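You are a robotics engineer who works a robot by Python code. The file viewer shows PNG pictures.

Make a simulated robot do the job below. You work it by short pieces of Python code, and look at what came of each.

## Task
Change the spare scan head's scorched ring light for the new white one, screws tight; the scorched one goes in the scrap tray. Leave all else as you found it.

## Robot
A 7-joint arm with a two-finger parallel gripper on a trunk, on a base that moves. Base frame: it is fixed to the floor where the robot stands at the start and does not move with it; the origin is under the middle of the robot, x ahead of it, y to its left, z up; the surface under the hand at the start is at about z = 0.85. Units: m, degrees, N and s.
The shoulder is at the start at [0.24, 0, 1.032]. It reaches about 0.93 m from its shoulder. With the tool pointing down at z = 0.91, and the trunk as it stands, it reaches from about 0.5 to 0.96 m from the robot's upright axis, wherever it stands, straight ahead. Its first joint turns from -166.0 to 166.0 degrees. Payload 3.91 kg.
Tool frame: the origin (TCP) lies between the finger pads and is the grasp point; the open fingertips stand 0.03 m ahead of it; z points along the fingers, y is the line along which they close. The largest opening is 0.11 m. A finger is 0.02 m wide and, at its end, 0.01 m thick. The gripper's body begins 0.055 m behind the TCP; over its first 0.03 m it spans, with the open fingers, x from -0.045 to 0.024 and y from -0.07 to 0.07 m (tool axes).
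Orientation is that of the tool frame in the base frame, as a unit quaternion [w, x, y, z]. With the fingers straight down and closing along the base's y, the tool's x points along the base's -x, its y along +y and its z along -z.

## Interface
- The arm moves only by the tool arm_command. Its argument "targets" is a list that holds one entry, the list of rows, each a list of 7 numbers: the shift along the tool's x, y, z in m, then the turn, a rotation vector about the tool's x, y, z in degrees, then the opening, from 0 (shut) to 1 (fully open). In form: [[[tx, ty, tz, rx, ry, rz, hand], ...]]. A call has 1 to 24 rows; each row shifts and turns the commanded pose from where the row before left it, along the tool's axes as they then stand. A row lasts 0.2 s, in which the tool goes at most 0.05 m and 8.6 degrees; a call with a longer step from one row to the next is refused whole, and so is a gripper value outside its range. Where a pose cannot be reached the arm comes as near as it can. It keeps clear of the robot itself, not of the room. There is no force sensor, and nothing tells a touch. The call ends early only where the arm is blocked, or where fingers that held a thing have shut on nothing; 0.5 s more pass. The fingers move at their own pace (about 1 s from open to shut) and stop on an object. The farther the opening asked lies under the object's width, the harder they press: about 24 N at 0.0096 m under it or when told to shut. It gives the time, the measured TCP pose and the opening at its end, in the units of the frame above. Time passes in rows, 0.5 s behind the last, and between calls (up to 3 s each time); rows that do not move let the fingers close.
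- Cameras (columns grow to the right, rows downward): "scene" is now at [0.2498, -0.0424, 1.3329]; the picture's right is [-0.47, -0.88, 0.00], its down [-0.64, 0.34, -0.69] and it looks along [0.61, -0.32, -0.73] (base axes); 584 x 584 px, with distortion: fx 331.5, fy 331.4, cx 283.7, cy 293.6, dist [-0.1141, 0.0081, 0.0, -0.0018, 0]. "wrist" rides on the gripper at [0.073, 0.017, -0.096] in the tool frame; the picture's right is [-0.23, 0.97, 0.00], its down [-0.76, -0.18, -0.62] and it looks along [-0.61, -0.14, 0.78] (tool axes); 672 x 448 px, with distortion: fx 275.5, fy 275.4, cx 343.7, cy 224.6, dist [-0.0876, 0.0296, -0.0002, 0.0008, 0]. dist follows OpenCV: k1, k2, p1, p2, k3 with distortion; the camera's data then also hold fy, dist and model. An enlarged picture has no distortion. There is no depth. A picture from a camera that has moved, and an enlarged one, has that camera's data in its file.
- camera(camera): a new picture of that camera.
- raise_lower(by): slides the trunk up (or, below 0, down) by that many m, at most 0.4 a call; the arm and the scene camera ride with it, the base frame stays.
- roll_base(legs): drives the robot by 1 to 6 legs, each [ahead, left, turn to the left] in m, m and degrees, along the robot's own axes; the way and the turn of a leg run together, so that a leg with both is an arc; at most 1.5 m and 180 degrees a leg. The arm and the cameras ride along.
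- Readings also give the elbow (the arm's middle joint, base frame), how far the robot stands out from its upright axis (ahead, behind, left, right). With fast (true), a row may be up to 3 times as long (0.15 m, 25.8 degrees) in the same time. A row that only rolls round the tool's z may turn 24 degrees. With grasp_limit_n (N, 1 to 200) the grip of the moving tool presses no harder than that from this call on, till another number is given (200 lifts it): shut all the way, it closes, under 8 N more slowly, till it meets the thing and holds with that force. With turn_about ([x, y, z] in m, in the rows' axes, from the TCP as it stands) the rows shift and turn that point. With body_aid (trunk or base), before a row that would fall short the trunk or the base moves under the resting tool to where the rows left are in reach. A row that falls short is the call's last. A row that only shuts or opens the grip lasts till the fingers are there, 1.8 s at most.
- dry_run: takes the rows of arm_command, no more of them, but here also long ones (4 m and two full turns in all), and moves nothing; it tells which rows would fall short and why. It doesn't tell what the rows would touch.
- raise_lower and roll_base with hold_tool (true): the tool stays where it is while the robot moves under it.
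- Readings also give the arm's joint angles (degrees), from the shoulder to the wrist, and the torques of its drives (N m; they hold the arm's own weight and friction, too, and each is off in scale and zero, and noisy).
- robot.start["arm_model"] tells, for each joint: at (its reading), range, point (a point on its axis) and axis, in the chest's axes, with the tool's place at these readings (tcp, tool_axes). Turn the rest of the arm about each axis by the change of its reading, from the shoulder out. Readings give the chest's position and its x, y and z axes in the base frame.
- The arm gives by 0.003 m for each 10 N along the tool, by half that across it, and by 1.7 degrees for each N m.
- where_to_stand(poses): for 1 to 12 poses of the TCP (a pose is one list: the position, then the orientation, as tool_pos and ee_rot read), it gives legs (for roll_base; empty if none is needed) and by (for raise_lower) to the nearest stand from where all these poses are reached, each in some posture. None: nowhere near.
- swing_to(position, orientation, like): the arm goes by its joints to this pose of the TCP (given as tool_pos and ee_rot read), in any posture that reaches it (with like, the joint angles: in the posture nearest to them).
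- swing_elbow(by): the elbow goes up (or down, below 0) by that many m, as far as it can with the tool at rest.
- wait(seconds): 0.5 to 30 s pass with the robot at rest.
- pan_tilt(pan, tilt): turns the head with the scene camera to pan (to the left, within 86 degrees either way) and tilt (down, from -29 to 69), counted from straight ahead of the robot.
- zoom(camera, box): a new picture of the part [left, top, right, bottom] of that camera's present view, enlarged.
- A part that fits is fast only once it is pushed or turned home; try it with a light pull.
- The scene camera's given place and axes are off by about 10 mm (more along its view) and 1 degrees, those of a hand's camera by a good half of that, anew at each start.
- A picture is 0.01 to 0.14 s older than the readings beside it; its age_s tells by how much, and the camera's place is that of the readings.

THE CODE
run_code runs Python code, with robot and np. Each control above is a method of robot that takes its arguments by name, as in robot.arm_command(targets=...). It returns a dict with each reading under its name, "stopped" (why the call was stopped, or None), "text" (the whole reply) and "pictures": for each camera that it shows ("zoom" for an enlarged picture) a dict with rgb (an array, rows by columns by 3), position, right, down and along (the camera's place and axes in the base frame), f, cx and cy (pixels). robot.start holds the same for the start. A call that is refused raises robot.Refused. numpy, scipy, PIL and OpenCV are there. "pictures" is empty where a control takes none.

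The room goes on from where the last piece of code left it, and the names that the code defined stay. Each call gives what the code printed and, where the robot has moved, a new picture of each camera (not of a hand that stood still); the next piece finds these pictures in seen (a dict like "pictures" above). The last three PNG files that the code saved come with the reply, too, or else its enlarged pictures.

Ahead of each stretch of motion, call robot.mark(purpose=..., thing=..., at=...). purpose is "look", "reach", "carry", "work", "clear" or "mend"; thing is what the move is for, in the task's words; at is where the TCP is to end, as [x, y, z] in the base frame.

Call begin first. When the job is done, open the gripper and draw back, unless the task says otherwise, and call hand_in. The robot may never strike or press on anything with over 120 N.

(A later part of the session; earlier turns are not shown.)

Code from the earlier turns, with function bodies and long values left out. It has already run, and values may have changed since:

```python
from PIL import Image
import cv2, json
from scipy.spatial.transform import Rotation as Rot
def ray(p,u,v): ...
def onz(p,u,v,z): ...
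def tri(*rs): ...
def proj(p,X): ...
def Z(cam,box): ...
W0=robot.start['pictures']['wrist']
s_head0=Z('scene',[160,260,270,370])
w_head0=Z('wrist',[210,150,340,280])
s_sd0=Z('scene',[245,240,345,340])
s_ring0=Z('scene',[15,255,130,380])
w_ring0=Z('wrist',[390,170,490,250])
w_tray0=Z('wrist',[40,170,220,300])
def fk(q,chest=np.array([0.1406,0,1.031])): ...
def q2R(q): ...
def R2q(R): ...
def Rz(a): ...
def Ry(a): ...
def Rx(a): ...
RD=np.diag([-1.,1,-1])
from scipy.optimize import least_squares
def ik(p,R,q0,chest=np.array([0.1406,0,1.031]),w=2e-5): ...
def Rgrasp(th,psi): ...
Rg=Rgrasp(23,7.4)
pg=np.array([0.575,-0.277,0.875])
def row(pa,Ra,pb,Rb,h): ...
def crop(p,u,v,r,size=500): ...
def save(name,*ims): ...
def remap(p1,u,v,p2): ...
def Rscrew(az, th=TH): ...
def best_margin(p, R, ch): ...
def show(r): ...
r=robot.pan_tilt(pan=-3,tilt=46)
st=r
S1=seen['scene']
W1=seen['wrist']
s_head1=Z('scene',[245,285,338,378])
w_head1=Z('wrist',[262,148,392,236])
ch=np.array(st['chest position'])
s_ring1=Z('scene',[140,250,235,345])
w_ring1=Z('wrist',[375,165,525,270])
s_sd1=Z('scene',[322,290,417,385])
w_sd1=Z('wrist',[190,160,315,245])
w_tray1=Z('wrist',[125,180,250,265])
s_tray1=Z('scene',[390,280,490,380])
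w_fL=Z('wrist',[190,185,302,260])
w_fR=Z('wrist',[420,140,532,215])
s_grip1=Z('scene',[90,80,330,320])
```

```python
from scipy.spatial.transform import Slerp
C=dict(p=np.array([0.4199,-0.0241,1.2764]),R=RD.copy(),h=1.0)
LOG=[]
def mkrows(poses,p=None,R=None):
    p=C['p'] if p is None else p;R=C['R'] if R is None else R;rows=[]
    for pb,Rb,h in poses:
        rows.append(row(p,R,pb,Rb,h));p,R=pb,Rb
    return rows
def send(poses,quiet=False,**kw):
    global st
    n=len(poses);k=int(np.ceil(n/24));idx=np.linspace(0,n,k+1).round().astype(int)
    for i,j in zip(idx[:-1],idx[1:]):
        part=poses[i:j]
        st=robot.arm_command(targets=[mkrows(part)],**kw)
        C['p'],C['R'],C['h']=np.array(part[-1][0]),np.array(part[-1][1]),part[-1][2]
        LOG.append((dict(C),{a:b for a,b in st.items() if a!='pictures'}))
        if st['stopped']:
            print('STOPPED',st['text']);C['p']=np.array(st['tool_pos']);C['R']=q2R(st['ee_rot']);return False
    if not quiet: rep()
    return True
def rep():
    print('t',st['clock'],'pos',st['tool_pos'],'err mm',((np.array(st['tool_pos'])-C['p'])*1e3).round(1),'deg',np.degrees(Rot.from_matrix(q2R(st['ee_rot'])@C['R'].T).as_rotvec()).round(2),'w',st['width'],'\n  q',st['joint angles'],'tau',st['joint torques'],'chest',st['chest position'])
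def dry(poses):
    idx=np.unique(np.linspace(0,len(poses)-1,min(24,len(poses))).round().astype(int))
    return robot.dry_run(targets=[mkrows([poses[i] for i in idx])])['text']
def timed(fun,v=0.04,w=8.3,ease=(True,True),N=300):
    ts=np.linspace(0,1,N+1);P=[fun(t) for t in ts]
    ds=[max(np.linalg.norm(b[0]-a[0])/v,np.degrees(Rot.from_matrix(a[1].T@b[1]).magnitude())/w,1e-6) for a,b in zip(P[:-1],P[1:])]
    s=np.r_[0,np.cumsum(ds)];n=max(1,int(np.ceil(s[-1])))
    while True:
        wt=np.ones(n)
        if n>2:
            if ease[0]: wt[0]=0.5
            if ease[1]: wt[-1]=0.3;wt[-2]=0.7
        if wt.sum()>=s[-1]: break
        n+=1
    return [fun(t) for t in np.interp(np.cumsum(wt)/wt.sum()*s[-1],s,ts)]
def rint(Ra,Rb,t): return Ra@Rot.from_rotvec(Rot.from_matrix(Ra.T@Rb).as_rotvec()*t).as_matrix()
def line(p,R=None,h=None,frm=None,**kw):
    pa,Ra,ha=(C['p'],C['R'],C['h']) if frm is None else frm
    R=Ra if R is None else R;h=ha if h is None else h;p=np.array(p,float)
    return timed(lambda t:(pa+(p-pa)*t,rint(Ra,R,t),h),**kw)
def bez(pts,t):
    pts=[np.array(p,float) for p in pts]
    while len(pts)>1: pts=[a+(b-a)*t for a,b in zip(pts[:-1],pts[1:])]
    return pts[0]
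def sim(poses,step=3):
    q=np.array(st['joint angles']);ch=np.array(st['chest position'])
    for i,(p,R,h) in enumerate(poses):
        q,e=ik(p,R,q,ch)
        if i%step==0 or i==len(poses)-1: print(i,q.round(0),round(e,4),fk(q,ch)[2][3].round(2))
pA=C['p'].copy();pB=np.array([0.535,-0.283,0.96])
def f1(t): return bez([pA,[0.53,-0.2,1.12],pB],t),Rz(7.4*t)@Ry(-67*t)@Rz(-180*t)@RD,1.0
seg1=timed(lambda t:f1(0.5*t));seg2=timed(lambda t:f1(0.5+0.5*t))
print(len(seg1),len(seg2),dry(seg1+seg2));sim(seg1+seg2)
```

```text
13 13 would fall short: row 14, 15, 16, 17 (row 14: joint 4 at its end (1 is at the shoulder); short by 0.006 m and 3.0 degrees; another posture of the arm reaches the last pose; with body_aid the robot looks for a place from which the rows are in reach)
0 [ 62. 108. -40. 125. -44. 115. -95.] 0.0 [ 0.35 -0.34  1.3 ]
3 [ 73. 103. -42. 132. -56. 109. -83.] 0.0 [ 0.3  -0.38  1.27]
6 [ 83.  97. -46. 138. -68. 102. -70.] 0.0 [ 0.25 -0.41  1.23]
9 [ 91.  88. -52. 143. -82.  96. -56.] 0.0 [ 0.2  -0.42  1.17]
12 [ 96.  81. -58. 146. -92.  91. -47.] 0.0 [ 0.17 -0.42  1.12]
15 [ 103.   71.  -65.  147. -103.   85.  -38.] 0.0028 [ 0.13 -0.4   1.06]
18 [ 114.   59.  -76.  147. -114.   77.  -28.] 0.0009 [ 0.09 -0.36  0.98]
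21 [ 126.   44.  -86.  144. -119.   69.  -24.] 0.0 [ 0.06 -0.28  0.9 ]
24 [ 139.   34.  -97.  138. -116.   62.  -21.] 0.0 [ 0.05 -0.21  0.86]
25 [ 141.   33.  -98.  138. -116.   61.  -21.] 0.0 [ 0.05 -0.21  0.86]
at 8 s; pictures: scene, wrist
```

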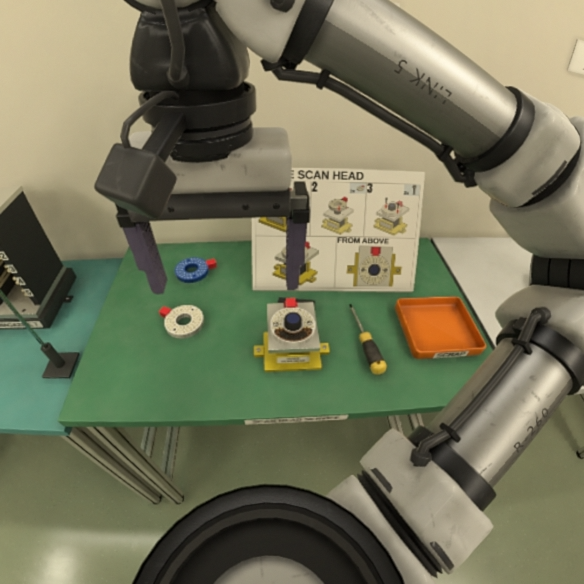

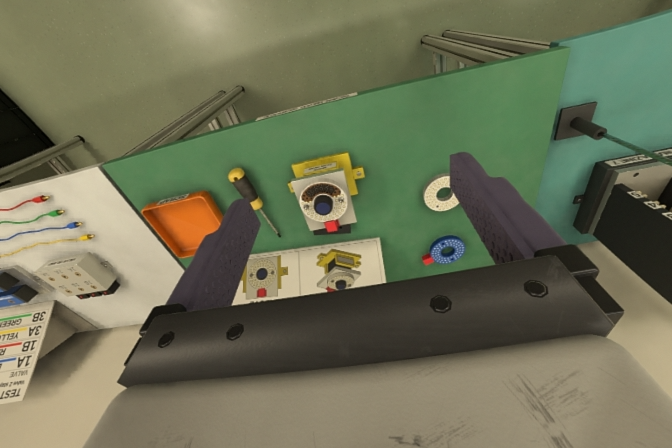

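```python
pB=np.array([0.555,-0.281,0.955])
for mid,e in [([0.64,-0.26,1.14],1.0),([0.62,-0.24,1.14],1.6)]:
    def f1(t): return bez([pA,mid,pB],t),Rz(7.4*t)@Ry(-67*t**e)@Rz(-180*t)@RD,1.0
    seg1=timed(lambda t:f1(0.5*t));seg2=timed(lambda t:f1(0.5+0.5*t))
    print(f1(0.5)[0],len(seg1),len(seg2),dry(seg1+seg2));sim(seg1+seg2,4)
```

```text
[ 0.5637 -0.2063  1.1279] 13 13 would fall short: row 21 (row 21: the arm would meet the robot's body; short by 0.012 m and 5.0 degrees; another posture of the arm reaches the last pose; with body_aid the robot looks for a place from which the rows are in reach)
0 [ 62. 108. -40. 124. -44. 115. -95.] 0.0 [ 0.35 -0.34  1.3 ]
4 [ 75. 100. -47. 128. -64. 109. -85.] 0.0 [ 0.29 -0.39  1.25]
8 [ 85.  91. -54. 132. -83.  99. -68.] 0.0 [ 0.24 -0.41  1.19]
12 [ 90.  81. -60. 135. -96.  91. -54.] 0.0 [ 0.21 -0.42  1.12]
16 [  98.   67.  -67.  137. -110.   83.  -38.] 0.0 [ 0.17 -0.39  1.03]
20 [ 110.   45.  -76.  138. -121.   75.  -26.] 0.0 [ 0.12 -0.32  0.92]
24 [ 134.   26.  -93.  136. -120.   67.  -23.] 0.0 [ 0.09 -0.19  0.84]
25 [ 137.   25.  -95.  136. -120.   66.  -23.] 0.0 [ 0.09 -0.19  0.84]
[ 0.5537 -0.1963  1.1279] 13 14 would fall short: row 21 (row 21: the arm would meet the robot's body; short by 0.012 m and 6.0 degrees; another posture of the arm reaches the last pose; with body_aid the robot looks for a place from which the rows are in reach)
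0 [ 62. 108. -41. 124. -43. 115. -95.] 0.0 [ 0.35 -0.34  1.3 ]
4 [ 74. 103. -50. 125. -58. 110. -84.] 0.0 [ 0.3  -0.38  1.27]
8 [ 83.  98. -57. 127. -73. 101. -67.] 0.0 [ 0.25 -0.4   1.23]
12 [ 89.  91. -63. 130. -85.  93. -51.] 0.0 [ 0.22 -0.42  1.19]
16 [  96.   80.  -69.  134. -100.   83.  -33.] 0.0 [ 0.17 -0.42  1.11]
20 [ 108.   62.  -78.  138. -115.   73.  -18.] 0.0 [ 0.11 -0.37  1.  ]
24 [ 128.   42.  -93.  137. -120.   59.  -15.] 0.0 [ 0.06 -0.27  0.89]
26 [ 135.   38.  -98.  136. -118.   55.  -16.] 0.0 [ 0.05 -0.24  0.88]
at 8 s; pictures: scene, wrist
```

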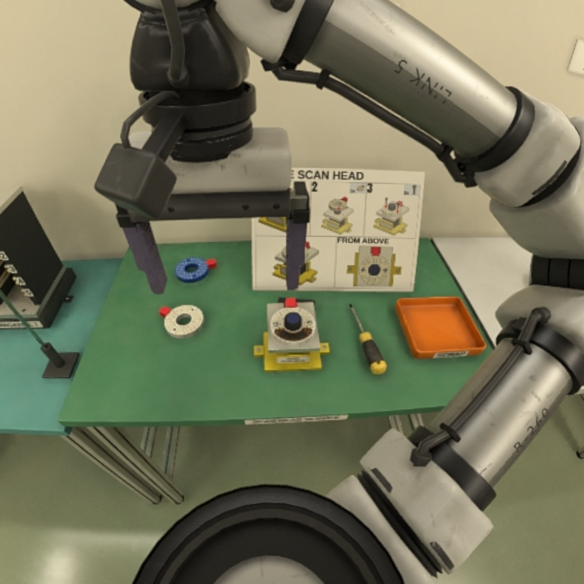

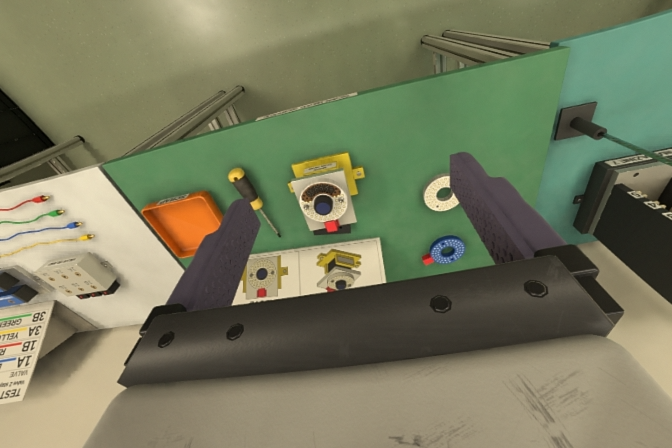

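```python
def elbow_at(p,R,ch,a):
    W=p-R[:,2]*0.205;S=ch+[0.1,0,0];d=np.linalg.norm(W-S)
    n=(W-S)/d;up=np.array([0,0,1.])-n*n[2];up/=np.linalg.norm(up);rt=np.cross(n,up)
    return (W+S)/2+np.sqrt(0.3617**2-d*d/4)*(up*np.cos(np.radians(a))+rt*np.sin(np.radians(a)))
def ike(p,R,a,q0,ch):
    E=elbow_at(p,R,ch,a)
    def f(q):
        t,B,P=fk(q,ch);return np.r_[t-p,0.2*Rot.from_matrix(B@R.T).as_rotvec(),0.1*(P[3]-E)]
    s=least_squares(f,np.array(q0,float));return s.x,np.linalg.norm(s.fun),E
for P_ in (pB,pg):
  for a in (0,15,30,45,60):
    for q0 in ([60,100,-30,130,0,-50,100],[60,100,-30,130,-160,50,-30]):
        q,e,E=ike(P_,Rg,a,q0,ch);print(a,q.round(0),round(e,4),E.round(2))
for az in (-135,-90,-45,0,45,90,135,180,225):
    R=Rscrew(az);p=np.array([0.61,-0.07,0.957+0.14])-R[:,2]*0.027
    q,e,E=ike(p,R,70,[60,115,-50,100,-40,100,40-az],ch);print('az',az,q.round(0),round(e,4),E.round(2))
```

```text
0 [  53.  125.   -0.  247.  -65. -298.  191.] 0.0 [ 0.35 -0.28  1.4 ]
0 [ 53. 136. 180. 136. -60. 293.   0.] 0.0 [ 0.35 -0.28  1.4 ]
15 [  68.  123.   17.  247.  -70. -310.  185.] 0.0 [ 0.28 -0.32  1.38]
15 [ 68. 123.  17. 247. -70.  50. 185.] 0.0 [ 0.28 -0.32  1.38]
30 [  88.  127. -145.  136. -422.  -42.  -16.] 0.0 [ 0.21 -0.36  1.36]
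30 [ 81. 118.  32. 247. -74.  38. 180.] 0.0 [ 0.21 -0.36  1.36]
45 [  92.  110.   44.  247. -438. -334. -186.] 0.0 [ 0.14 -0.39  1.31]
45 [ 101.  118. -132.  136.  -58.  -30.  332.] 0.0 [ 0.14 -0.39  1.31]
60 [ 100.  100.   55.  247. -439. -346. -193.] 0.0 [ 0.09 -0.4   1.25]
60 [ 110.  107. -123.  136.  -45.  -19.  312.] 0.0 [ 0.09 -0.4   1.25]
0 [  50.  110.   -0.  255.  -59. -296.  184.] 0.0 [ 0.39 -0.31  1.32]
0 [-130. -121.    0.  127. -235.   71.  174.] 0.0 [ 0.39 -0.31  1.32]
15 [  62.  108.   13.  255.  -65. -306.  178.] 0.0 [ 0.33 -0.35  1.31]
15 [  65.  119. -166.  127. -238.   59.  166.] 0.0 [ 0.33 -0.35  1.31]
30 [  74.  104.   26.  255.  -70. -317.  172.] 0.0 [ 0.26 -0.39  1.28]
30 [ 79. 114. 208. 127. -60. 312. -23.] 0.0 [ 0.26 -0.39  1.28]
45 [  84.   98.   37.  255.  -74. -328.  166.] 0.0 [ 0.19 -0.41  1.24]
45 [ 91. 107. 219. 127. -59. 324. -33.] 0.0 [ 0.19 -0.41  1.24]
60 [  93.   90.   47.  255.  -77. -340.  159.] 0.0 [ 0.14 -0.41  1.19]
60 [-259.   98.  227.  127.  -52.  335.  312.] 0.0 [ 0.14 -0.41  1.19]
az -135 [ 80. 117. -79. 123. -61.  61. 179.] 0.0 [ 0.27 -0.36  1.33]
az -90 [ 73. 117. -85. 111. -44.  72. 123.] 0.0 [ 0.3  -0.35  1.33]
az -45 [ 61. 116. -90.  99. -42.  90.  81.] 0.0 [ 0.37 -0.32  1.32]
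az 0 [ 51. 115. -92.  94. -49. 104.  44.] 0.0 [ 0.41 -0.29  1.31]
az 45 [ 47. 116. -90.  99. -62. 109.   7.] 0.0 [ 0.43 -0.27  1.32]
az 90 [ 50. 117. -85. 112. -74. 105. -30.] 0.0 [ 0.41 -0.28  1.33]
az 135 [ 61. 117. -78. 124. -83.  92. -70.] 0.0 [ 0.36 -0.32  1.33]
az 180 [  75.  117.  -75.  129.  -80.   71. -119.] 0.0 [ 0.3  -0.35  1.33]
az 225 [  80.  117.  -79.  123.  -61.   61. -181.] 0.0 [ 0.27 -0.36  1.33]
at 8 s; pictures: none, as the robot has not moved
```

```python
pB=np.array([0.553,-0.281,0.935])
qB,e,E=ike(pB,Rg,52,[100,110,-130,130,-55,-28,-38],ch);print(qB,e,E)
qa=np.array(st['joint angles'])
WC=np.array([0.073,0.017,-0.096]);WR=RD.T@np.stack([W1['right'],W1['down'],W1['along']],1)
def wcam(p,R):
    M=R@WR;d={a:b for a,b in W1.items() if a!='rgb'};d.update(position=p+R@WC,right=M[:,0],down=M[:,1],along=M[:,2]);return d
for t in np.linspace(0,1,11):
    p,R,P=fk(qa+(qB-qa)*t,ch);print(round(t,1),p.round(3),R[:,2].round(2),R[:,0].round(2),P[3].round(2),proj(wcam(p,R),[[0.61,-0.1,0.955],[0.6,-0.275,0.87]]).round(0).ravel())
q=qB.copy()
for t in np.linspace(0,1,5):
    q,e=ik(pB+(np.array([0.58,-0.277,0.875])-pB)*t,Rg,q,ch);print(q.round(0))
```

```text
[ 103.8935  110.3933 -130.4889  134.4416  -55.7941  -26.335   -36.499 ] 7.046466249329671e-06 [ 0.1222 -0.3985  1.2656]
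0.0 [ 0.42  -0.023  1.276] [ 0. -0. -1.] [-1. -0. -0.] [ 0.36 -0.33  1.3 ] [327. 201. 249. 191.]
0.1 [0.447 0.    1.238] [-0.05  0.16 -0.99] [-0.97  0.23  0.09] [ 0.35 -0.35  1.3 ] [316. 233. 238. 244.]
0.2 [0.479 0.013 1.2  ] [-0.06  0.31 -0.95] [-0.87  0.44  0.2 ] [ 0.33 -0.36  1.3 ] [316. 264. 243. 299.]
0.3 [0.513 0.015 1.163] [-0.01  0.45 -0.89] [-0.72  0.62  0.32] [ 0.31 -0.37  1.29] [326. 291. 264. 350.]
0.4 [0.547 0.003 1.126] [ 0.09  0.56 -0.82] [-0.51  0.73  0.45] [ 0.28 -0.38  1.29] [342. 307. 299. 394.]
0.5 [ 0.576 -0.021  1.09 ] [ 0.22  0.63 -0.74] [-0.28  0.77  0.57] [ 0.26 -0.39  1.29] [357. 307. 346. 424.]
0.6 [ 0.598 -0.058  1.055] [ 0.38  0.64 -0.67] [-0.05  0.73  0.68] [ 0.24 -0.39  1.28] [359. 286. 398. 434.]
0.7 [ 0.61  -0.106  1.021] [ 0.55  0.59 -0.59] [0.16 0.62 0.77] [ 0.21 -0.4   1.28] [331. 242. 444. 413.]
0.8 [ 0.607 -0.162  0.989] [ 0.71  0.48 -0.52] [0.31 0.45 0.84] [ 0.18 -0.4   1.27] [263. 187. 463. 358.]
0.9 [ 0.589 -0.222  0.96 ] [ 0.83  0.32 -0.45] [0.39 0.25 0.89] [ 0.15 -0.4   1.27] [166. 149. 434. 278.]
1.0 [ 0.553 -0.281  0.935] [ 0.91  0.12 -0.39] [0.39 0.05 0.92] [ 0.12 -0.4   1.27] [ 69. 149. 357. 207.]
[ 104.  110. -130.  134.  -56.  -26.  -36.]
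[ 102.  108. -132.  133.  -55.  -27.  -38.]
[ 100.  106. -134.  131.  -55.  -28.  -39.]
[  98.  104. -135.  129.  -55.  -29.  -40.]
[  96.  102. -136.  127.  -55.  -30.  -41.]
at 8 s; pictures: none, as the robot has not moved
```

```python
pM=np.array([0.56,-0.27,1.06]);RM=Rz(5)@Ry(-35)@Rz(-125)@RD
qM,e,E=ike(pM,RM,65,[90,110,-100,130,-55,40,-38],ch);print(qM,e)
for a,b in ((qa,qM),(qM,qB)):
  for t in np.linspace(0,1,7):
    p,R,P=fk(a+(b-a)*t,ch);print(round(t,1),p.round(3),R[:,2].round(2),R[:,0].round(2),P[3].round(2),proj(wcam(p,R),[[0.61,-0.1,0.955],[0.6,-0.275,0.87]]).round(0).ravel())
```

```text
[109.2605 117.104  -89.5596 132.9474 -83.2854  39.0638 -31.1768] 1.7886250146787453e-06
0.0 [ 0.42  -0.023  1.276] [ 0. -0. -1.] [-1. -0. -0.] [ 0.36 -0.33  1.3 ] [327. 201. 249. 191.]
0.2 [ 0.464 -0.026  1.24 ] [ 0.06  0.09 -0.99] [-0.92  0.39 -0.02] [ 0.32 -0.35  1.31] [342. 193. 267. 215.]
0.3 [ 0.509 -0.049  1.202] [ 0.15  0.14 -0.98] [-0.7   0.71 -0.01] [ 0.28 -0.37  1.31] [350. 171. 287. 227.]
0.5 [ 0.547 -0.091  1.165] [ 0.26  0.15 -0.95] [-0.41  0.91  0.03] [ 0.24 -0.38  1.32] [342. 137. 305. 227.]
0.7 [ 0.57  -0.147  1.128] [ 0.38  0.14 -0.92] [-0.11  0.99  0.1 ] [ 0.2  -0.38  1.32] [309.  89. 315. 217.]
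0.8 [ 0.575 -0.209  1.093] [ 0.48  0.1  -0.87] [0.17 0.96 0.21] [ 0.15 -0.38  1.32] [242.  29. 316. 198.]
1.0 [ 0.56 -0.27  1.06] [ 0.57  0.05 -0.82] [0.4  0.86 0.33] [ 0.11 -0.37  1.33] [128. -45. 303. 167.]
0.0 [ 0.56 -0.27  1.06] [ 0.57  0.05 -0.82] [0.4  0.86 0.33] [ 0.11 -0.37  1.33] [128. -45. 303. 167.]
0.2 [ 0.564 -0.252  1.034] [ 0.62  0.19 -0.77] [0.39 0.77 0.5 ] [ 0.11 -0.38  1.32] [171.  24. 337. 206.]
0.3 [ 0.568 -0.241  1.013] [ 0.67  0.28 -0.69] [0.39 0.65 0.65] [ 0.11 -0.38  1.31] [187.  68. 365. 233.]
0.5 [ 0.57  -0.239  0.995] [ 0.74  0.32 -0.59] [0.4  0.5  0.77] [ 0.12 -0.39  1.3 ] [183.  98. 387. 248.]
0.7 [ 0.569 -0.245  0.977] [ 0.81  0.31 -0.51] [0.4  0.34 0.85] [ 0.12 -0.39  1.29] [163. 119. 396. 247.]
0.8 [ 0.565 -0.259  0.957] [ 0.87  0.23 -0.44] [0.4  0.19 0.9 ] [ 0.12 -0.39  1.28] [126. 135. 388. 232.]
1.0 [ 0.553 -0.281  0.935] [ 0.91  0.12 -0.39] [0.39 0.05 0.92] [ 0.12 -0.4   1.27] [ 69. 149. 357. 207.]
at 8 s; pictures: none, as the robot has not moved
```

```python
pM=np.array([0.56,-0.29,1.07]);RM=Rz(3)@Ry(-38)@Rz(-140)@RD
qM,e,E=ike(pM,RM,63,[90,110,-100,130,-55,40,-38],ch);print(qM,e)
def handpts(p,R,w=0.11):
    L=[[x,y,0.03] for x in(-.01,.01) for y in(-w/2-.012,w/2+.012)]+[[x,y,z] for x in(-.045,.024) for y in(-.072,0,.072) for z in(-.055,-.1)]+[[0.09,0.017,-0.09]]
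    return p+np.array(L)@R.T
def dbox(P,lo,hi): return np.linalg.norm(np.maximum(0,np.maximum(np.array(lo)-P,P-np.array(hi))),axis=1).min()
cl=min(dbox(handpts(*fk(a+(b-a)*t,ch)[:2]),[0.56,-0.16,0.85],[0.69,-0.05,0.975]) for a,b in ((qa,qM),(qM,qB)) for t in np.linspace(0,1,21));print('clear',cl)
if cl>0.04:
    robot.mark(purpose='reach',thing='screwdriver',at=[0.58,-0.277,0.875])
    st=robot.swing_to(position=[float(x) for x in pM],orientation=R2q(RM),like=[float(x) for x in qM]);show(st)
    C.update(p=pM.copy(),R=RM.copy());rep()
```

```text
[111.9694 119.0951 -90.1314 132.0595 -82.0537  34.5    -17.5263] 1.7645087574506238e-06
clear 0.023337414194757683
at 8 s; pictures: none, as the robot has not moved
```

```python
for a,b in ((qa,qM),(qM,qB)):
    for t in np.linspace(0,1,9):
        p,R,_=fk(a+(b-a)*t,ch);print(round(t,2),p.round(3),round(dbox(handpts(p,R),[0.56,-0.16,0.85],[0.69,-0.05,0.945]),3),round(dbox(handpts(p,R),[0.565,-0.15,0.85],[0.66,-0.055,0.975]),3))
```

```text
0.0 [ 0.42  -0.023  1.276] 0.328 0.303
0.12 [ 0.453 -0.023  1.25 ] 0.294 0.269
0.25 [ 0.489 -0.034  1.222] 0.258 0.232
0.38 [ 0.523 -0.059  1.195] 0.219 0.194
0.5 [ 0.551 -0.094  1.168] 0.182 0.156
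0.62 [ 0.571 -0.139  1.142] 0.148 0.121
0.75 [ 0.58  -0.188  1.116] 0.119 0.093
0.88 [ 0.576 -0.24   1.092] 0.104 0.082
1.0 [ 0.56 -0.29  1.07] 0.109 0.098
0.0 [ 0.56 -0.29  1.07] 0.109 0.098
0.12 [ 0.564 -0.277  1.049] 0.086 0.075
0.25 [ 0.567 -0.266  1.031] 0.067 0.056
0.38 [ 0.569 -0.259  1.016] 0.05 0.042
0.5 [ 0.57  -0.255  1.001] 0.037 0.035
0.62 [ 0.57  -0.256  0.986] 0.031 0.034
0.75 [ 0.567 -0.261  0.97 ] 0.032 0.038
0.88 [ 0.562 -0.27   0.954] 0.037 0.047
1.0 [ 0.553 -0.281  0.935] 0.05 0.06
at 8 s; pictures: none, as the robot has not moved
```

```python
pM=np.array([0.56,-0.30,1.08]);pB=np.array([0.553,-0.283,0.965])
qM,e,E=ike(pM,RM,63,qM,ch);qB,e,E=ike(pB,Rg,52,qB,ch);print(qM,qB)
cl=min(dbox(handpts(*fk(a+(b-a)*t,ch)[:2]),[0.56,-0.16,0.85],[0.69,-0.05,0.96]) for a,b in ((qa,qM),(qM,qB)) for t in np.linspace(0,1,21));print('clear',cl)
if cl>0.04:
    robot.mark(purpose='reach',thing='screwdriver',at=[0.58,-0.277,0.875])
    st=robot.swing_to(position=[float(x) for x in pM],orientation=R2q(RM),like=[float(x) for x in qM]);show(st)
    C.update(p=pM.copy(),R=RM.copy());rep()
```

```text
[112.9031 119.5831 -89.1728 130.4416 -77.9156  34.9741 -21.7082] [ 106.4225  113.9072 -126.1295  136.2662  -54.5105  -23.881   -34.2297]
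clear 0.038301406993494304
at 8 s; pictures: none, as the robot has not moved
```

```python
robot.mark(purpose='reach',thing='screwdriver',at=[0.58,-0.277,0.875])
st=robot.swing_to(position=[float(x) for x in pM],orientation=R2q(RM),like=[float(x) for x in qM]);show(st)
C.update(p=pM.copy(),R=RM.copy());rep()
```

```text
{'stopped': None, 'clock': 10.5, 'tool_pos': [0.5588, -0.2989, 1.0804], 'ee_rot': [0.101, 0.88, 0.348, 0.307], 'width': 0.1099, 'joint angles': [112.0, 107.1, -83.6, 130.3, -85.5, 47.6, -19.3], 'joint torques': [-0.63, 12.1, 6.93, -2.41, -0.26, -0.61, 0.01], 'elbow': [0.0852, -0.3889, 1.2696], 'chest position': [0.0794, -0.0559, 1.1606]}
t 10.5 pos [0.5588, -0.2989, 1.0804] err mm [-1.2  1.1  0.4] deg [0.11 0.29 0.2 ] w 0.1099 
  q [112.0, 107.1, -83.6, 130.3, -85.5, 47.6, -19.3] tau [-0.63, 12.1, 6.93, -2.41, -0.26, -0.61, 0.01] chest [0.0794, -0.0559, 1.1606]
at 10 s; pictures: scene, wrist
```

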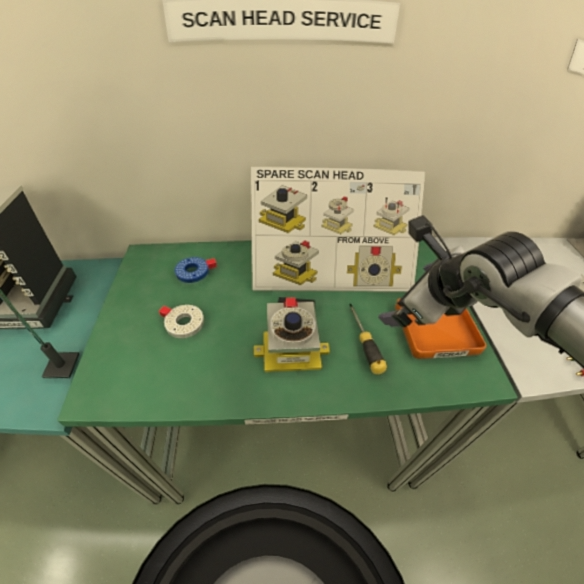

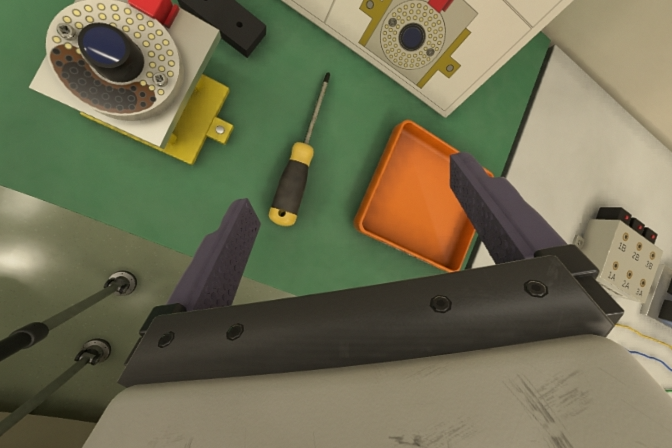

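```python
S2=seen['scene'];W2=seen['wrist'];st2=st
w_head2=Z('wrist',[20,0,240,170]);w_blk2=Z('wrist',[160,0,290,87]);w_sd2=Z('wrist',[190,62,440,230])
w_card2=Z('wrist',[330,0,510,120]);s_card2=Z('scene',[330,215,425,310]);s_grip2=Z('scene',[370,245,465,340]);s_head2=Z('scene',[245,285,338,378])
save('a.png',w_head2['rgb'],w_blk2['rgb']);save('b.png',w_sd2['rgb'],w_card2['rgb']);save('c.png',s_card2['rgb'],s_grip2['rgb'])
```

```text
at 10 s; pictures: a.png, b.png, c.png
```

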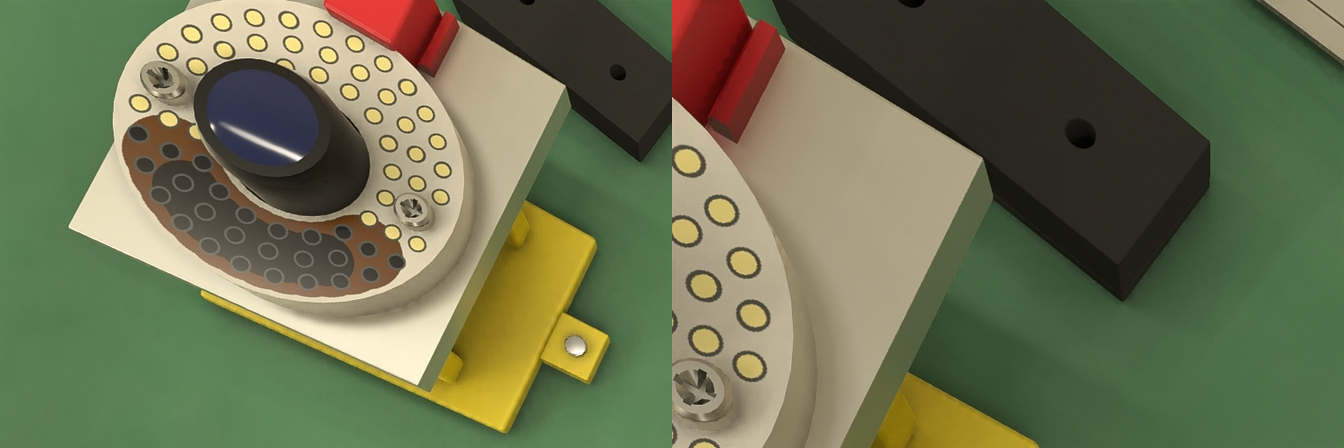

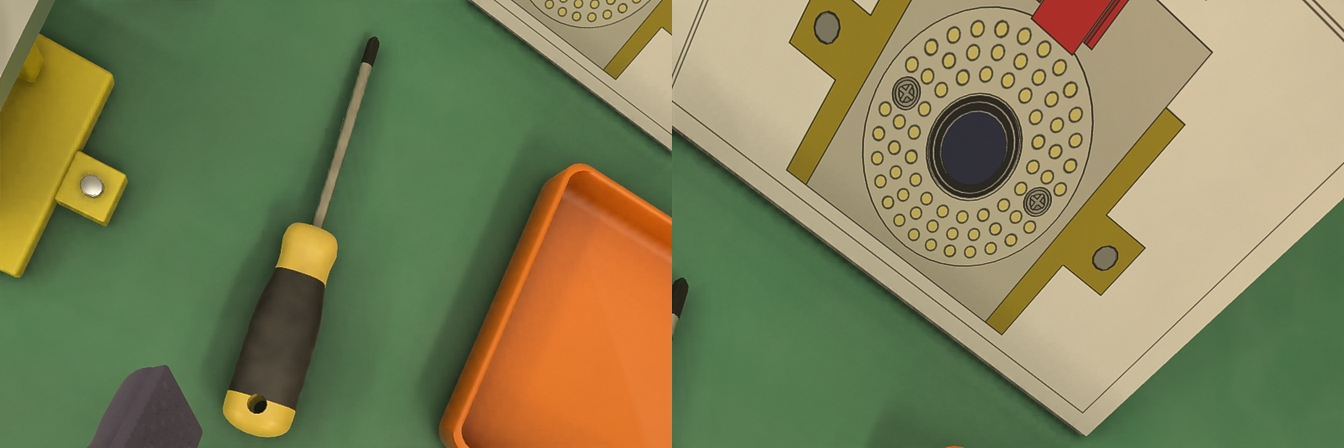

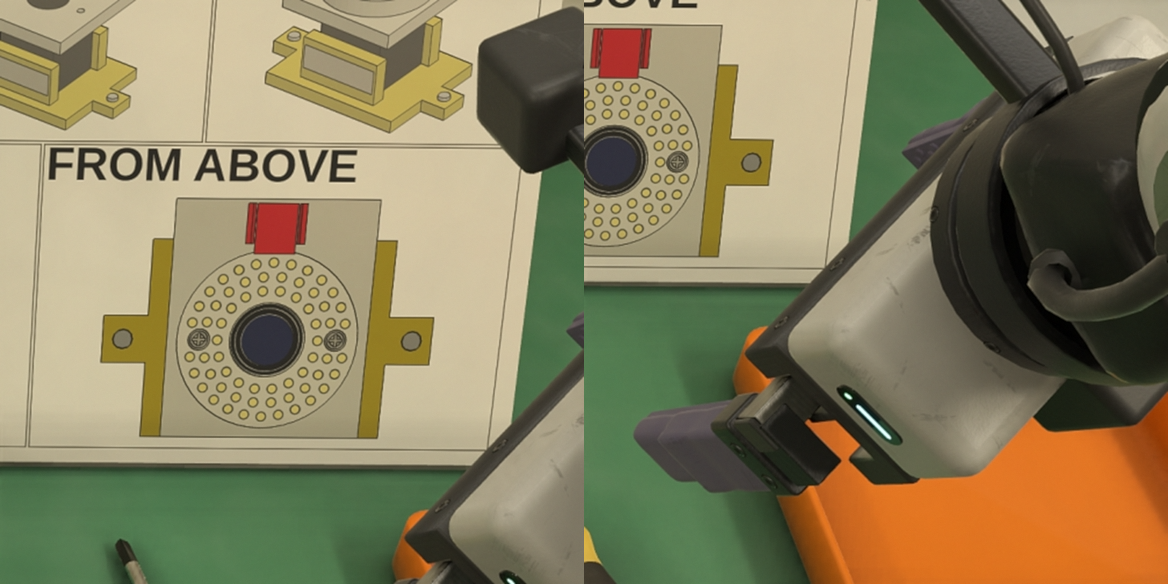

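```python
VIEW={};OBS=[];TOBS=[]
def ortho(M):
    u,s,vt=np.linalg.svd(M);return u@vt
def camM(p): return ortho(np.stack([p['right'],p['down'],p['along']],1))
def nrm(p,u,v):
    if p.get('dist') is None: return np.array([(u-p['cx'])/p['f'],(v-p['cy'])/p.get('fy',p['f'])])
    o,d=ray(p,u,v);c=camM(p).T@d;return c[:2]/c[2]
def add(view,p,pts,sig=1.0):
    VIEW.setdefault(view,(np.array(p['position']),camM(p)))
    for n,(u,v) in pts.items(): OBS.append((view,n,nrm(p,u,v),sig/p['f']))
add('s0',s_head0,dict(lens=(256,160),boltL=(91,455),boltR=(500,295),pNL=(162,414),pNR=(489,289),pFL=(52,146),pFR=(345,50)))
add('w0',w_head0,dict(boltL=(495,128),pNL=(394,122),pNR=(160,172),pFL=(482,341)))
add('s0',s_ring0,dict(hN=(239,481),hF=(325,336),bN=(277.5,158.5),bF=(215.5,91)));add('w0',w_ring0,dict(hN=(344,143),hF=(242,314)))
add('s0',s_sd0,dict(sdh=(431,415),tip=(109,136)),1.5);add('w0',w_tray0,dict(sdh=(457,85)),1.5)
add('s1',s_head1,dict(lens=(301,204),boltL=(85,403),boltR=(497.5,386),pNL=(148,404),pNR=(471,393),pFL=(140,118),pFR=(427,108)))
add('w1',w_head1,dict(lens=(318,308),boltL=(499,134),pNL=(419,119),pNR=(154,175),pFL=(486,377),pFR=(251,421)))
add('s1',s_ring1,dict(hN=(217.5,486),hF=(328,365.5),bN=(338.5,162),bF=(304.5,71)));add('w1',w_ring1,dict(hF=(945.5-672,179),bN=(1009-672,399),bF=(970-672,334)))
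OBS[:]=[o for o in OBS if not(o[0]=='w1' and o[1] in('bN','bF'))];add('w1',w_ring1,dict(bF=(1009-672,399),bN=(970-672,334)))
add('s1',s_sd1,dict(sdh=(341.5,438),tip=(167,85)),1.5);add('w1',w_sd1,dict(sdh=(254,103),tip=(489,406)),1.5)
add('w2',w_head2,dict(lens=(262,117),boltR=(575.5,346),pNL=(68,227),pNR=(419,386),pFR=(566,85)));add('w2',w_sd2,dict(sdh=(257.5,403.5),tip=(376,37)),1.2)
add('w2',w_card2,dict(cL=(826.5-672,27),cR=(1105-672,258),cC=(974-672,147),cSL=(906-672,93),cSR=(1037.5-672,202)))
add('s2',s_card2,dict(cL=(122,338.5),cR=(411,341),cC=(266.5,340),cSL=(198.5,339.5),cSR=(335,340.5),tip=(119.5,539)))
def flow(p1,p2,pts,r=14):
    g1=cv2.cvtColor(p1['rgb'],cv2.COLOR_RGB2GRAY);g2=cv2.cvtColor(p2['rgb'],cv2.COLOR_RGB2GRAY)
    a=np.float32(list(pts.values())).reshape(-1,1,2);b,s,e=cv2.calcOpticalFlowPyrLK(g1,g2,a,None,winSize=(2*r+1,2*r+1))
    return {n:tuple(x[0].astype(float)) for n,x in zip(pts,b)}
HP=dict(lens=(301,204),boltL=(85,403),boltR=(497.5,386),pNL=(148,404),pNR=(471,393),pFL=(140,118),pFR=(427,108))
f2=flow(s_head1,s_head2,HP);print({n:np.round(np.subtract(f2[n],HP[n]),2) for n in HP});add('s2',s_head2,f2)
print(S1['position'],S2['position'],np.degrees(Rot.from_matrix(camM(S2)@camM(S1).T).as_rotvec()))
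def BA(sp=0.0007,sr=0.08,verbose=True,extra=None):
    global CAL,LM,VP
    vs=list(VIEW);names=sorted({o[1] for o in OBS if sum(1 for k in OBS if k[1]==o[1])>1});ob=[o for o in OBS if o[1] in names]
    X0=[tri(*[(VIEW[v][0],(lambda d:d/np.linalg.norm(d))(VIEW[v][1]@np.r_[m,1])) for v,n2,m,s in ob if n2==n])[0] for n in names]
    vi=np.array([vs.index(o[0]) for o in ob]);li=np.array([names.index(o[1]) for o in ob]);M=np.array([o[2] for o in ob]);SG=np.array([o[3] for o in ob])
    P0=np.array([VIEW[v][0] for v in vs]);M0=np.array([VIEW[v][1] for v in vs]);ci=np.array([0 if v[0]=='s' else 1 for v in vs]);nv=len(vs)
    def unpack(x):
        d=x[:12].reshape(2,6);e=x[12:12+6*nv].reshape(nv,6);X=x[12+6*nv:].reshape(-1,3)
        P=P0+np.einsum('vij,vj->vi',M0,d[ci,:3])+e[:,:3];R=Rot.from_rotvec(e[:,3:]).as_matrix()@M0@Rot.from_rotvec(d[ci,3:]).as_matrix()
        return d,e,X,P,R
    def f(x):
        d,e,X,P,R=unpack(x);c=np.einsum('oji,oj->oi',R[vi],X[li]-P[vi])
        res=[((c[:,:2]/c[:,2:]-M)/SG[:,None]).ravel(),(d/np.array([[.008,.008,.015]+[.015]*3,[.005,.005,.008]+[.009]*3])).ravel(),(e/np.array([sp]*3+[np.radians(sr)]*3)).ravel()]
        if extra: res.append(extra(dict(zip(names,X)),d))
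        return np.concatenate(res)
    s=least_squares(f,np.r_[np.zeros(12+6*nv),np.ravel(X0)],x_scale=0.001,loss='soft_l1',f_scale=2.5)
    d,e,X,P,R=unpack(s.x);sd=np.sqrt(np.diag(np.linalg.inv(s.jac.T@s.jac)))
    CAL={'s':d[0].copy(),'w':d[1].copy()};LM=dict(zip(names,X.copy()));VP={v:(P[i],R[i]) for i,v in enumerate(vs)}
    if verbose:
        for i in(0,1): print('sw'[i],(d[i,:3]*1e3).round(1),np.degrees(d[i,3:]).round(2),'sd',(sd[6*i:6*i+3]*1e3).round(1),np.degrees(sd[6*i+3:6*i+6]).round(2))
        for i,v in enumerate(vs): print(v,(e[i,:3]*1e3).round(1),np.degrees(e[i,3:]).round(2))
        for i,n in enumerate(names):
            if not n.startswith('_'): print(n,X[i],(sd[12+6*nv+3*i:15+6*nv+3*i]*1e3).round(1))
        rr=np.linalg.norm(s.fun[:2*len(ob)].reshape(-1,2),axis=1);print('rms',rr.std(),[(ob[i][0],ob[i][1],round(rr[i],1)) for i in np.argsort(-rr)[:5]])
BA()
```

```text
{'lens': array([ -0.97, -22.33]), 'boltL': array([ 0.05, -1.5 ]), 'boltR': array([ 0.58, -1.49]), 'pNL': array([ 0.33, -1.71]), 'pNR': array([ 0.42, -1.71]), 'pFL': array([ 0.45, -1.53]), 'pFR': array([ 0.45, -1.54])}
[ 0.1997 -0.0618  1.4638] [ 0.1998 -0.0617  1.4629] [0.0001 0.     0.0069]
s [1.7 6.5 3.6] [ 0.36  0.46 -0.31] sd [2.  2.7 4.8] [0.13 0.21 0.32]
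w [-3.3 -1.2 -6.8] [0.25 0.15 0.26] sd [1.5 2.2 5.1] [0.13 0.19 0.34]
s0 [ 0.3 -0.1  0. ] [-0.01  0.   -0.02]
w0 [ 0.2 -0.3 -0.4] [-0.02  0.02  0.02]
s1 [-0.1  0.   0. ] [0.01 0.   0.01]
w1 [-0.1  0.3  0.3] [ 0.02 -0.01  0.01]
w2 [-0.   0.1  0.1] [ 0.01  0.01 -0.03]
s2 [-0.3 -0.1 -0.1] [-0.   -0.01  0.02]
bF [0.9173 0.1571 0.8638] [8.3 3.6 8.5]
bN [0.8529 0.1329 0.8644] [6.9 3.  7.9]
boltL [ 0.6119 -0.0369  0.8624] [2.7 1.1 6. ]
boltR [ 0.6123 -0.1811  0.8621] [2.3 1.  5.7]
cC [ 0.8129 -0.3339  0.9024] [4.5 2.4 6.3]
cL [ 0.8153 -0.2718  0.903 ] [3.7 2.1 5.9]
cR [ 0.8071 -0.3949  0.9045] [5.5 3.2 7. ]
cSL [ 0.8133 -0.3044  0.9032] [4.1 2.2 6.1]
cSR [ 0.8096 -0.3628  0.9037] [5.  2.7 6.6]
hF [0.7317 0.1207 0.8649] [4.8 2.2 7. ]
hN [0.6723 0.1537 0.8651] [4.6 2.3 7.2]
lens [ 0.6128 -0.109   0.9637] [2.3 1.1 5.5]
pFL [ 0.6819 -0.0592  0.9311] [2.8 1.4 5.7]
pFR [ 0.6821 -0.1592  0.931 ] [2.6 1.3 5.6]
pNL [ 0.5629 -0.0592  0.9307] [2.2 1.  5.5]
pNR [ 0.5629 -0.159   0.9299] [2.1 0.9 5.5]
sdh [ 0.5541 -0.2832  0.8807] [2.2 1.3 5.7]
tip [ 0.7432 -0.2639  0.8552] [3.1 1.7 5.9]
rms 2.4278314143359965 [('s2', 'lens', np.float64(20.6)), ('w1', 'lens', np.float64(2.2)), ('w2', 'pFR', np.float64(1.2)), ('w2', 'lens', np.float64(1.2)), ('w1', 'pNL', np.float64(1.1))]
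at 10 s; pictures: none, as the robot has not moved
```

```python
OBS[:]=[o for o in OBS if not(o[0]=='s2' and o[1]=='lens')]
BA(verbose=False);print(CAL)
def fix(p,k):
    d=CAL[k];M=camM(p);M2=M@Rot.from_rotvec(d[3:]).as_matrix();o=dict(p);o.update(position=np.array(p['position'])+M@d[:3],right=M2[:,0],down=M2[:,1],along=M2[:,2]);return o
for W,s in ((W0,robot.start),(W1,r),(W2,st2)):
    R=q2R(s['ee_rot']);print(R.T@(W['position']-s['tool_pos']),(R.T@camM(W)).T.ravel())
WR=ortho(sum(q2R(s['ee_rot']).T@camM(W) for W,s in ((W0,robot.start),(W1,r),(W2,st2))))
def intool(p):
    o=dict(p);o.update(position=WC,right=WR[:,0],down=WR[:,1],along=WR[:,2]);return fix(o,'w')
for p,uv in((w_fL,(352,81)),(w_fL,(431,235)),(w_fR,(173,99)),(w_fR,(173,287))): print(onz(intool(p),*uv,0.03))
ps=line(pB,Rg,0.6);print(len(ps),dry(ps+line(pg,Rg,0.6,frm=ps[-1])));sim(ps+line(pg,Rg,0.6,frm=ps[-1]),2)
```

```text
{'s': array([ 0.002 ,  0.0058,  0.0041,  0.0054,  0.0078, -0.0052]), 'w': array([-0.0037, -0.0009, -0.0066,  0.0051,  0.003 ,  0.0048])}
[ 0.0745  0.0179 -0.0962] [-0.2278  0.9737  0.001  -0.7612 -0.1775 -0.6238 -0.6072 -0.1428  0.7816]
[ 0.0736  0.0176 -0.095 ] [-0.2268  0.9739  0.0021 -0.7618 -0.1761 -0.6234 -0.6068 -0.1429  0.7819]
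[ 0.071   0.0181 -0.0946] [-0.2273  0.9738 -0.0046 -0.7615 -0.1807 -0.6224 -0.607  -0.1379  0.7826]
[ 0.0094 -0.0569  0.03  ]
[-0.01   -0.0572  0.03  ]
[0.0098 0.0546 0.03  ]
[-0.0101  0.0548  0.03  ]
8 every row is in reach
0 [113. 105. -85. 131. -88.  45. -17.] 0.0 [ 0.08 -0.39  1.26]
2 [116.  96. -91. 134. -98.  37.  -6.] 0.0 [ 0.05 -0.39  1.2 ]
4 [ 121.   84.  -97.  136. -111.   32.    3.] 0.0 [ 0.03 -0.38  1.12]
6 [ 126.   72. -103.  136. -120.   29.    7.] 0.0 [ 0.01 -0.35  1.04]
8 [ 126.   68. -107.  135. -123.   27.    7.] 0.0 [ 0.01 -0.34  1.02]
10 [ 125.   62. -113.  129. -129.   24.    4.] 0.0 [ 0.02 -0.33  0.98]
11 [ 125.   62. -114.  127. -130.   23.    3.] 0.0 [ 0.03 -0.33  0.98]
at 10 s; pictures: scene, wrist
```

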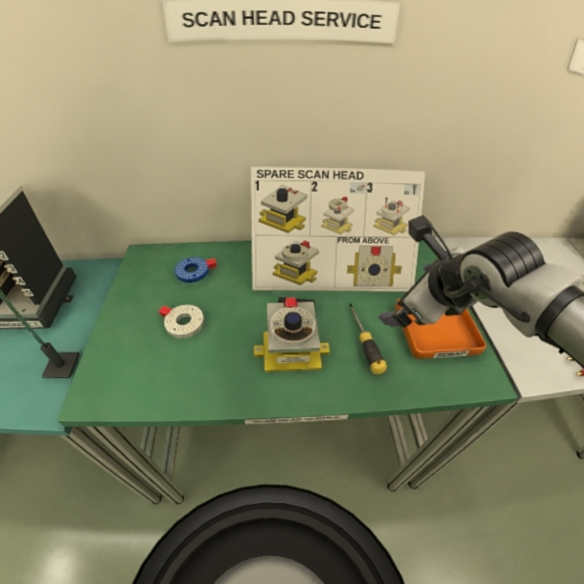

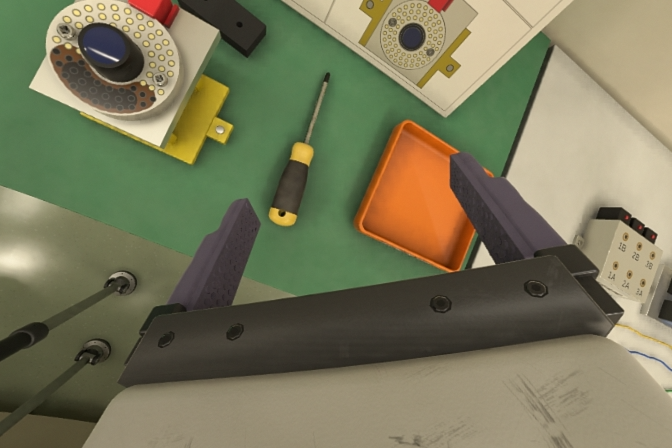

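```python
def toolpose(W):
    R=camM(W)@WR.T;return np.array(W['position'])-R@WC,R
print((RM.T@camM(W2)).T.ravel(),RM.T@(W2['position']-pM))
print((RD.T@camM(W0)).T.ravel(),(RD.T@camM(W1)).T.ravel())
ps=line(pB,Rg,0.6);ps+=line(pg,Rg,0.6,frm=ps[-1])
pS=np.array([0.613,-0.143,1.12])
way=[ps[3],ps[7],ps[-1]]
for az in (-100,-30,40):
    w2=[(bez([pg,pg+[0,0,0.2],pS],t),Rz(az*t+7.4*(1-t))@Rgrasp(23+90*t,0),0.3) for t in np.linspace(0,1,9)[1:]]
    w3=[(pS-Rscrew(a)[:,2]*0.027-[0,0,0.03],Rscrew(a),0.3) for a in np.linspace(az,200,12)]
    print(az,robot.dry_run(targets=[mkrows(way+w2+w3)])['text'])
    if az==-100: sim(way+w2+w3,1)
```

```text
[-0.226   0.9741  0.0011 -0.7609 -0.1758 -0.6246 -0.6082 -0.142   0.781 ] [ 0.0714  0.0172 -0.0954]
[-0.2278  0.9737 -0.001  -0.7612 -0.1787 -0.6234 -0.6072 -0.1413  0.7819] [-0.2268  0.9739  0.0001 -0.7618 -0.1773 -0.623  -0.6068 -0.1414  0.7822]
-100 every row is in reach
0 [ 118.   88.  -93.  136. -105.   37.   -2.] 0.0 [ 0.04 -0.39  1.14]
1 [ 127.   67. -104.  136. -120.   31.    5.] 0.0 [ 0.01 -0.34  1.01]
2 [ 126.   59. -114.  127. -128.   25.   -0.] 0.0 [ 0.03 -0.32  0.97]
3 [ 121.   53. -102.  137. -145.   57.   24.] 0.0 [ 0.06 -0.32  0.94]
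4 [ 104.   58.  -88.  140. -143.   84.   45.] 0.0 [ 0.14 -0.36  0.97]
5 [  89.   65.  -76.  136. -132.  104.   62.] 0.0 [ 0.22 -0.39  1.02]
6 [  79.   73.  -69.  128. -116.  115.   80.] 0.0 [ 0.28 -0.39  1.07]
7 [ 75.  82. -68. 119. -98. 115.  98.] 0.0 [ 0.31 -0.39  1.12]
8 [ 71.  84. -65. 112. -86. 115. 113.] 0.0 [ 0.33 -0.39  1.14]
9 [ 69.  83. -62. 108. -78. 112. 129.] 0.0 [ 0.34 -0.38  1.13]
10 [ 69.  80. -59. 109. -74. 105. 144.] 0.0 [ 0.34 -0.38  1.11]
11 [ 70.  79. -59. 109. -75. 105. 142.] 0.0 [ 0.33 -0.38  1.11]
12 [ 64.  80. -59. 101. -71. 114. 117.] 0.0 [ 0.36 -0.36  1.11]
13 [ 62.  89. -68.  95. -64. 115.  88.] 0.0 [ 0.38 -0.36  1.17]
14 [ 59.  99. -78.  92. -61. 115.  59.] 0.0 [ 0.39 -0.34  1.22]
15 [ 56. 106. -84.  93. -62. 115.  32.] 0.0 [ 0.4  -0.32  1.26]
16 [ 55. 109. -85.  98. -68. 115.   8.] 0.0 [ 0.4  -0.31  1.28]
17 [ 56. 109. -83. 105. -76. 114. -14.] 0.0 [ 0.4  -0.32  1.28]
18 [ 59. 108. -80. 113. -83. 111. -38.] 0.0 [ 0.38 -0.33  1.28]
19 [ 65. 106. -76. 121. -89. 105. -63.] 0.0 [ 0.36 -0.35  1.27]
20 [ 71. 102. -71. 126. -93.  98. -90.] 0.0 [ 0.32 -0.38  1.24]
21 [  76.   95.  -68.  128.  -92.   92. -121.] 0.0 [ 0.29 -0.4   1.21]
22 [  79.   89.  -65.  125.  -87.   90. -153.] 0.0 [ 0.28 -0.4   1.17]
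-30 every row is in reach
40 every row is in reach
at 10 s; pictures: scene, wrist
```

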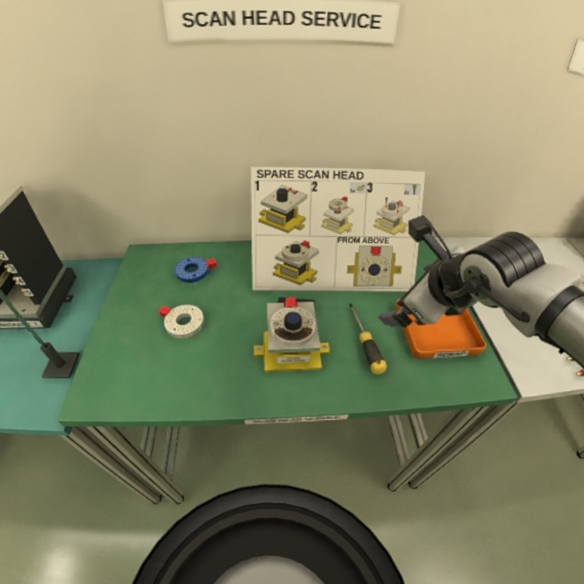

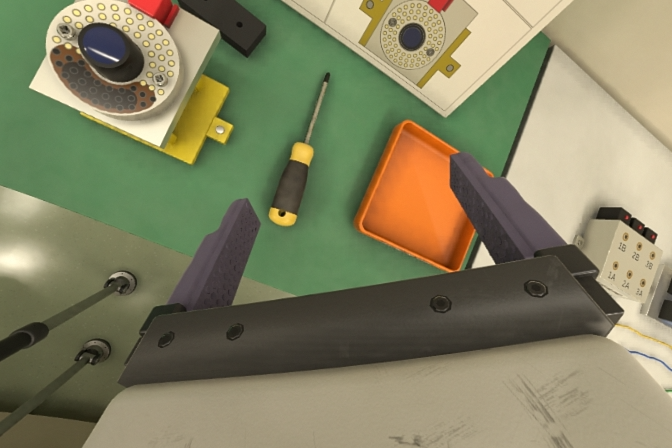

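```python
Rg=Rgrasp(23,6.2);pB=np.array([0.56,-0.283,0.925])
send(line(pB,Rg,0.58))
st3=st
W3=st['pictures']['wrist'];S3=st['pictures']['scene']
def ZA(cam,X,half,ref=None):
    ref=robot.camera(camera=cam)['pictures'][cam] if ref is None else ref
    u,v=proj(fix(ref,cam[0]),X)[0];H,Wd=ref['rgb'].shape[:2];hy=half*H/Wd
    u=np.clip(u,half,Wd-half);v=np.clip(v,hy,H-hy)
    return Z(cam,[u-half,v-hy,u+half,v+hy])
def mark_(p,k,pts,col=(255,0,255),r=3,img=None):
    im=np.ascontiguousarray(p['rgb']).copy() if img is None else img
    for u,v in proj(fix(p,k) if k else p,np.array(pts)):
        if abs(u)<3000 and abs(v)<3000: cv2.circle(im,(int(round(u*16)),int(round(v*16))),int(r*16),col,1,cv2.LINE_AA,4)
    return im
w_sd3=ZA('wrist',[0.60,-0.279,0.867],230,W3);w_card3=ZA('wrist',[0.78,-0.31,0.88],90,W3);w_head3=ZA('wrist',[0.60,-0.17,0.89],110,W3)
save('a.png',mark_(w_sd3,'w',list(LM.values())),mark_(w_card3,'w',list(LM.values())));save('b.png',mark_(w_head3,'w',list(LM.values())))
```

```text
t 14.4 pos [0.5608, -0.2826, 0.9253] err mm [0.8 0.4 0.3] deg [0.01 0.13 0.  ] w 0.0635 
  q [116.9, -7.0, -62.4, 133.1, -130.7, 87.9, -44.8] tau [-0.87, 2.03, -1.47, 6.78, 0.66, -0.66, -0.03] chest [0.0788, -0.0561, 1.1619]
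Traceback (most recent call last):
  File "code25", line 5, in <module>
    W3=st['pictures']['wrist'];S3=st['pictures']['scene']
       ~~~~~~~~~~~~~~^^^^^^^^^
KeyError: 'wrist'
at 14 s; pictures: scene, wrist
```

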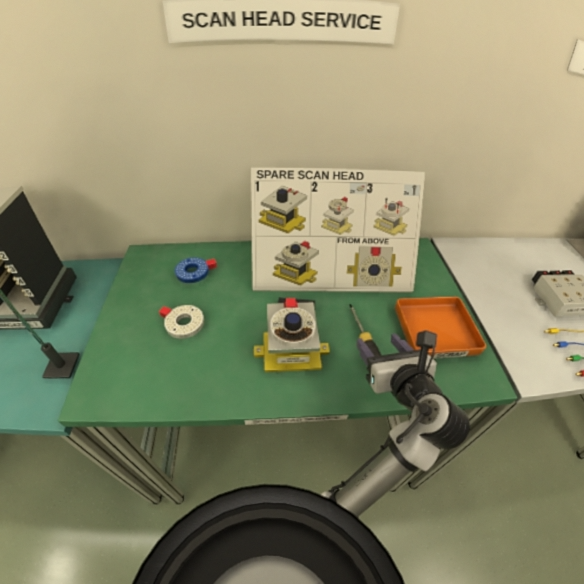

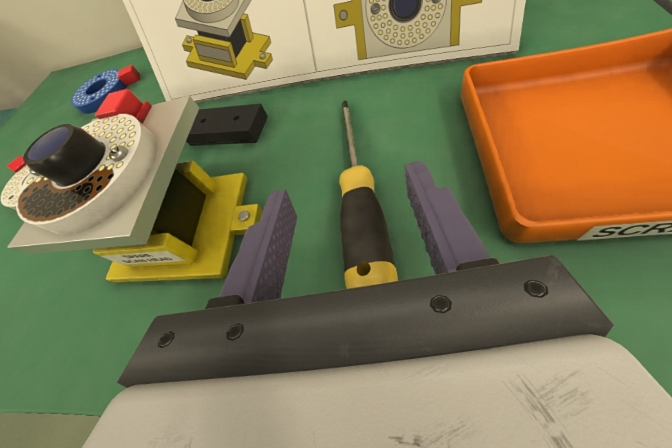

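```python
W3=seen['wrist'];S3=seen['scene'];print(st['elbow'])
def ZA(cam,X,half,ref=None):
    ref=robot.camera(camera=cam)['pictures'][cam] if ref is None else ref
    u,v=proj(fix(ref,cam[0]),X)[0];H,Wd=ref['rgb'].shape[:2];hy=half*H/Wd
    u=np.clip(u,half,Wd-half);v=np.clip(v,hy,H-hy)
    return Z(cam,[u-half,v-hy,u+half,v+hy])
def mark_(p,k,pts,col=(255,0,255),r=3,img=None):
    im=np.ascontiguousarray(p['rgb']).copy() if img is None else img
    for u,v in proj(fix(p,k) if k else p,np.array(pts)):
        if abs(u)<3000 and abs(v)<3000: cv2.circle(im,(int(round(u*16)),int(round(v*16))),int(r*16),col,1,cv2.LINE_AA,4)
    return im
w_sd3=Z('wrist',[200,90,515,300]);w_card3=Z('wrist',[300,0,480,120]);w_head3=Z('wrist',[0,85,300,285]);s_head3=Z('scene',[245,285,338,378]);s_grip3=Z('scene',[340,315,435,410])
save('a.png',mark_(w_sd3,'w',list(LM.values())),mark_(w_card3,'w',list(LM.values())));save('b.png',mark_(w_head3,'w',list(LM.values())));save('c.png',s_grip3['rgb'])
```

```text
[0.2197, -0.0473, 0.8027]
at 14 s; pictures: a.png, b.png, c.png
```

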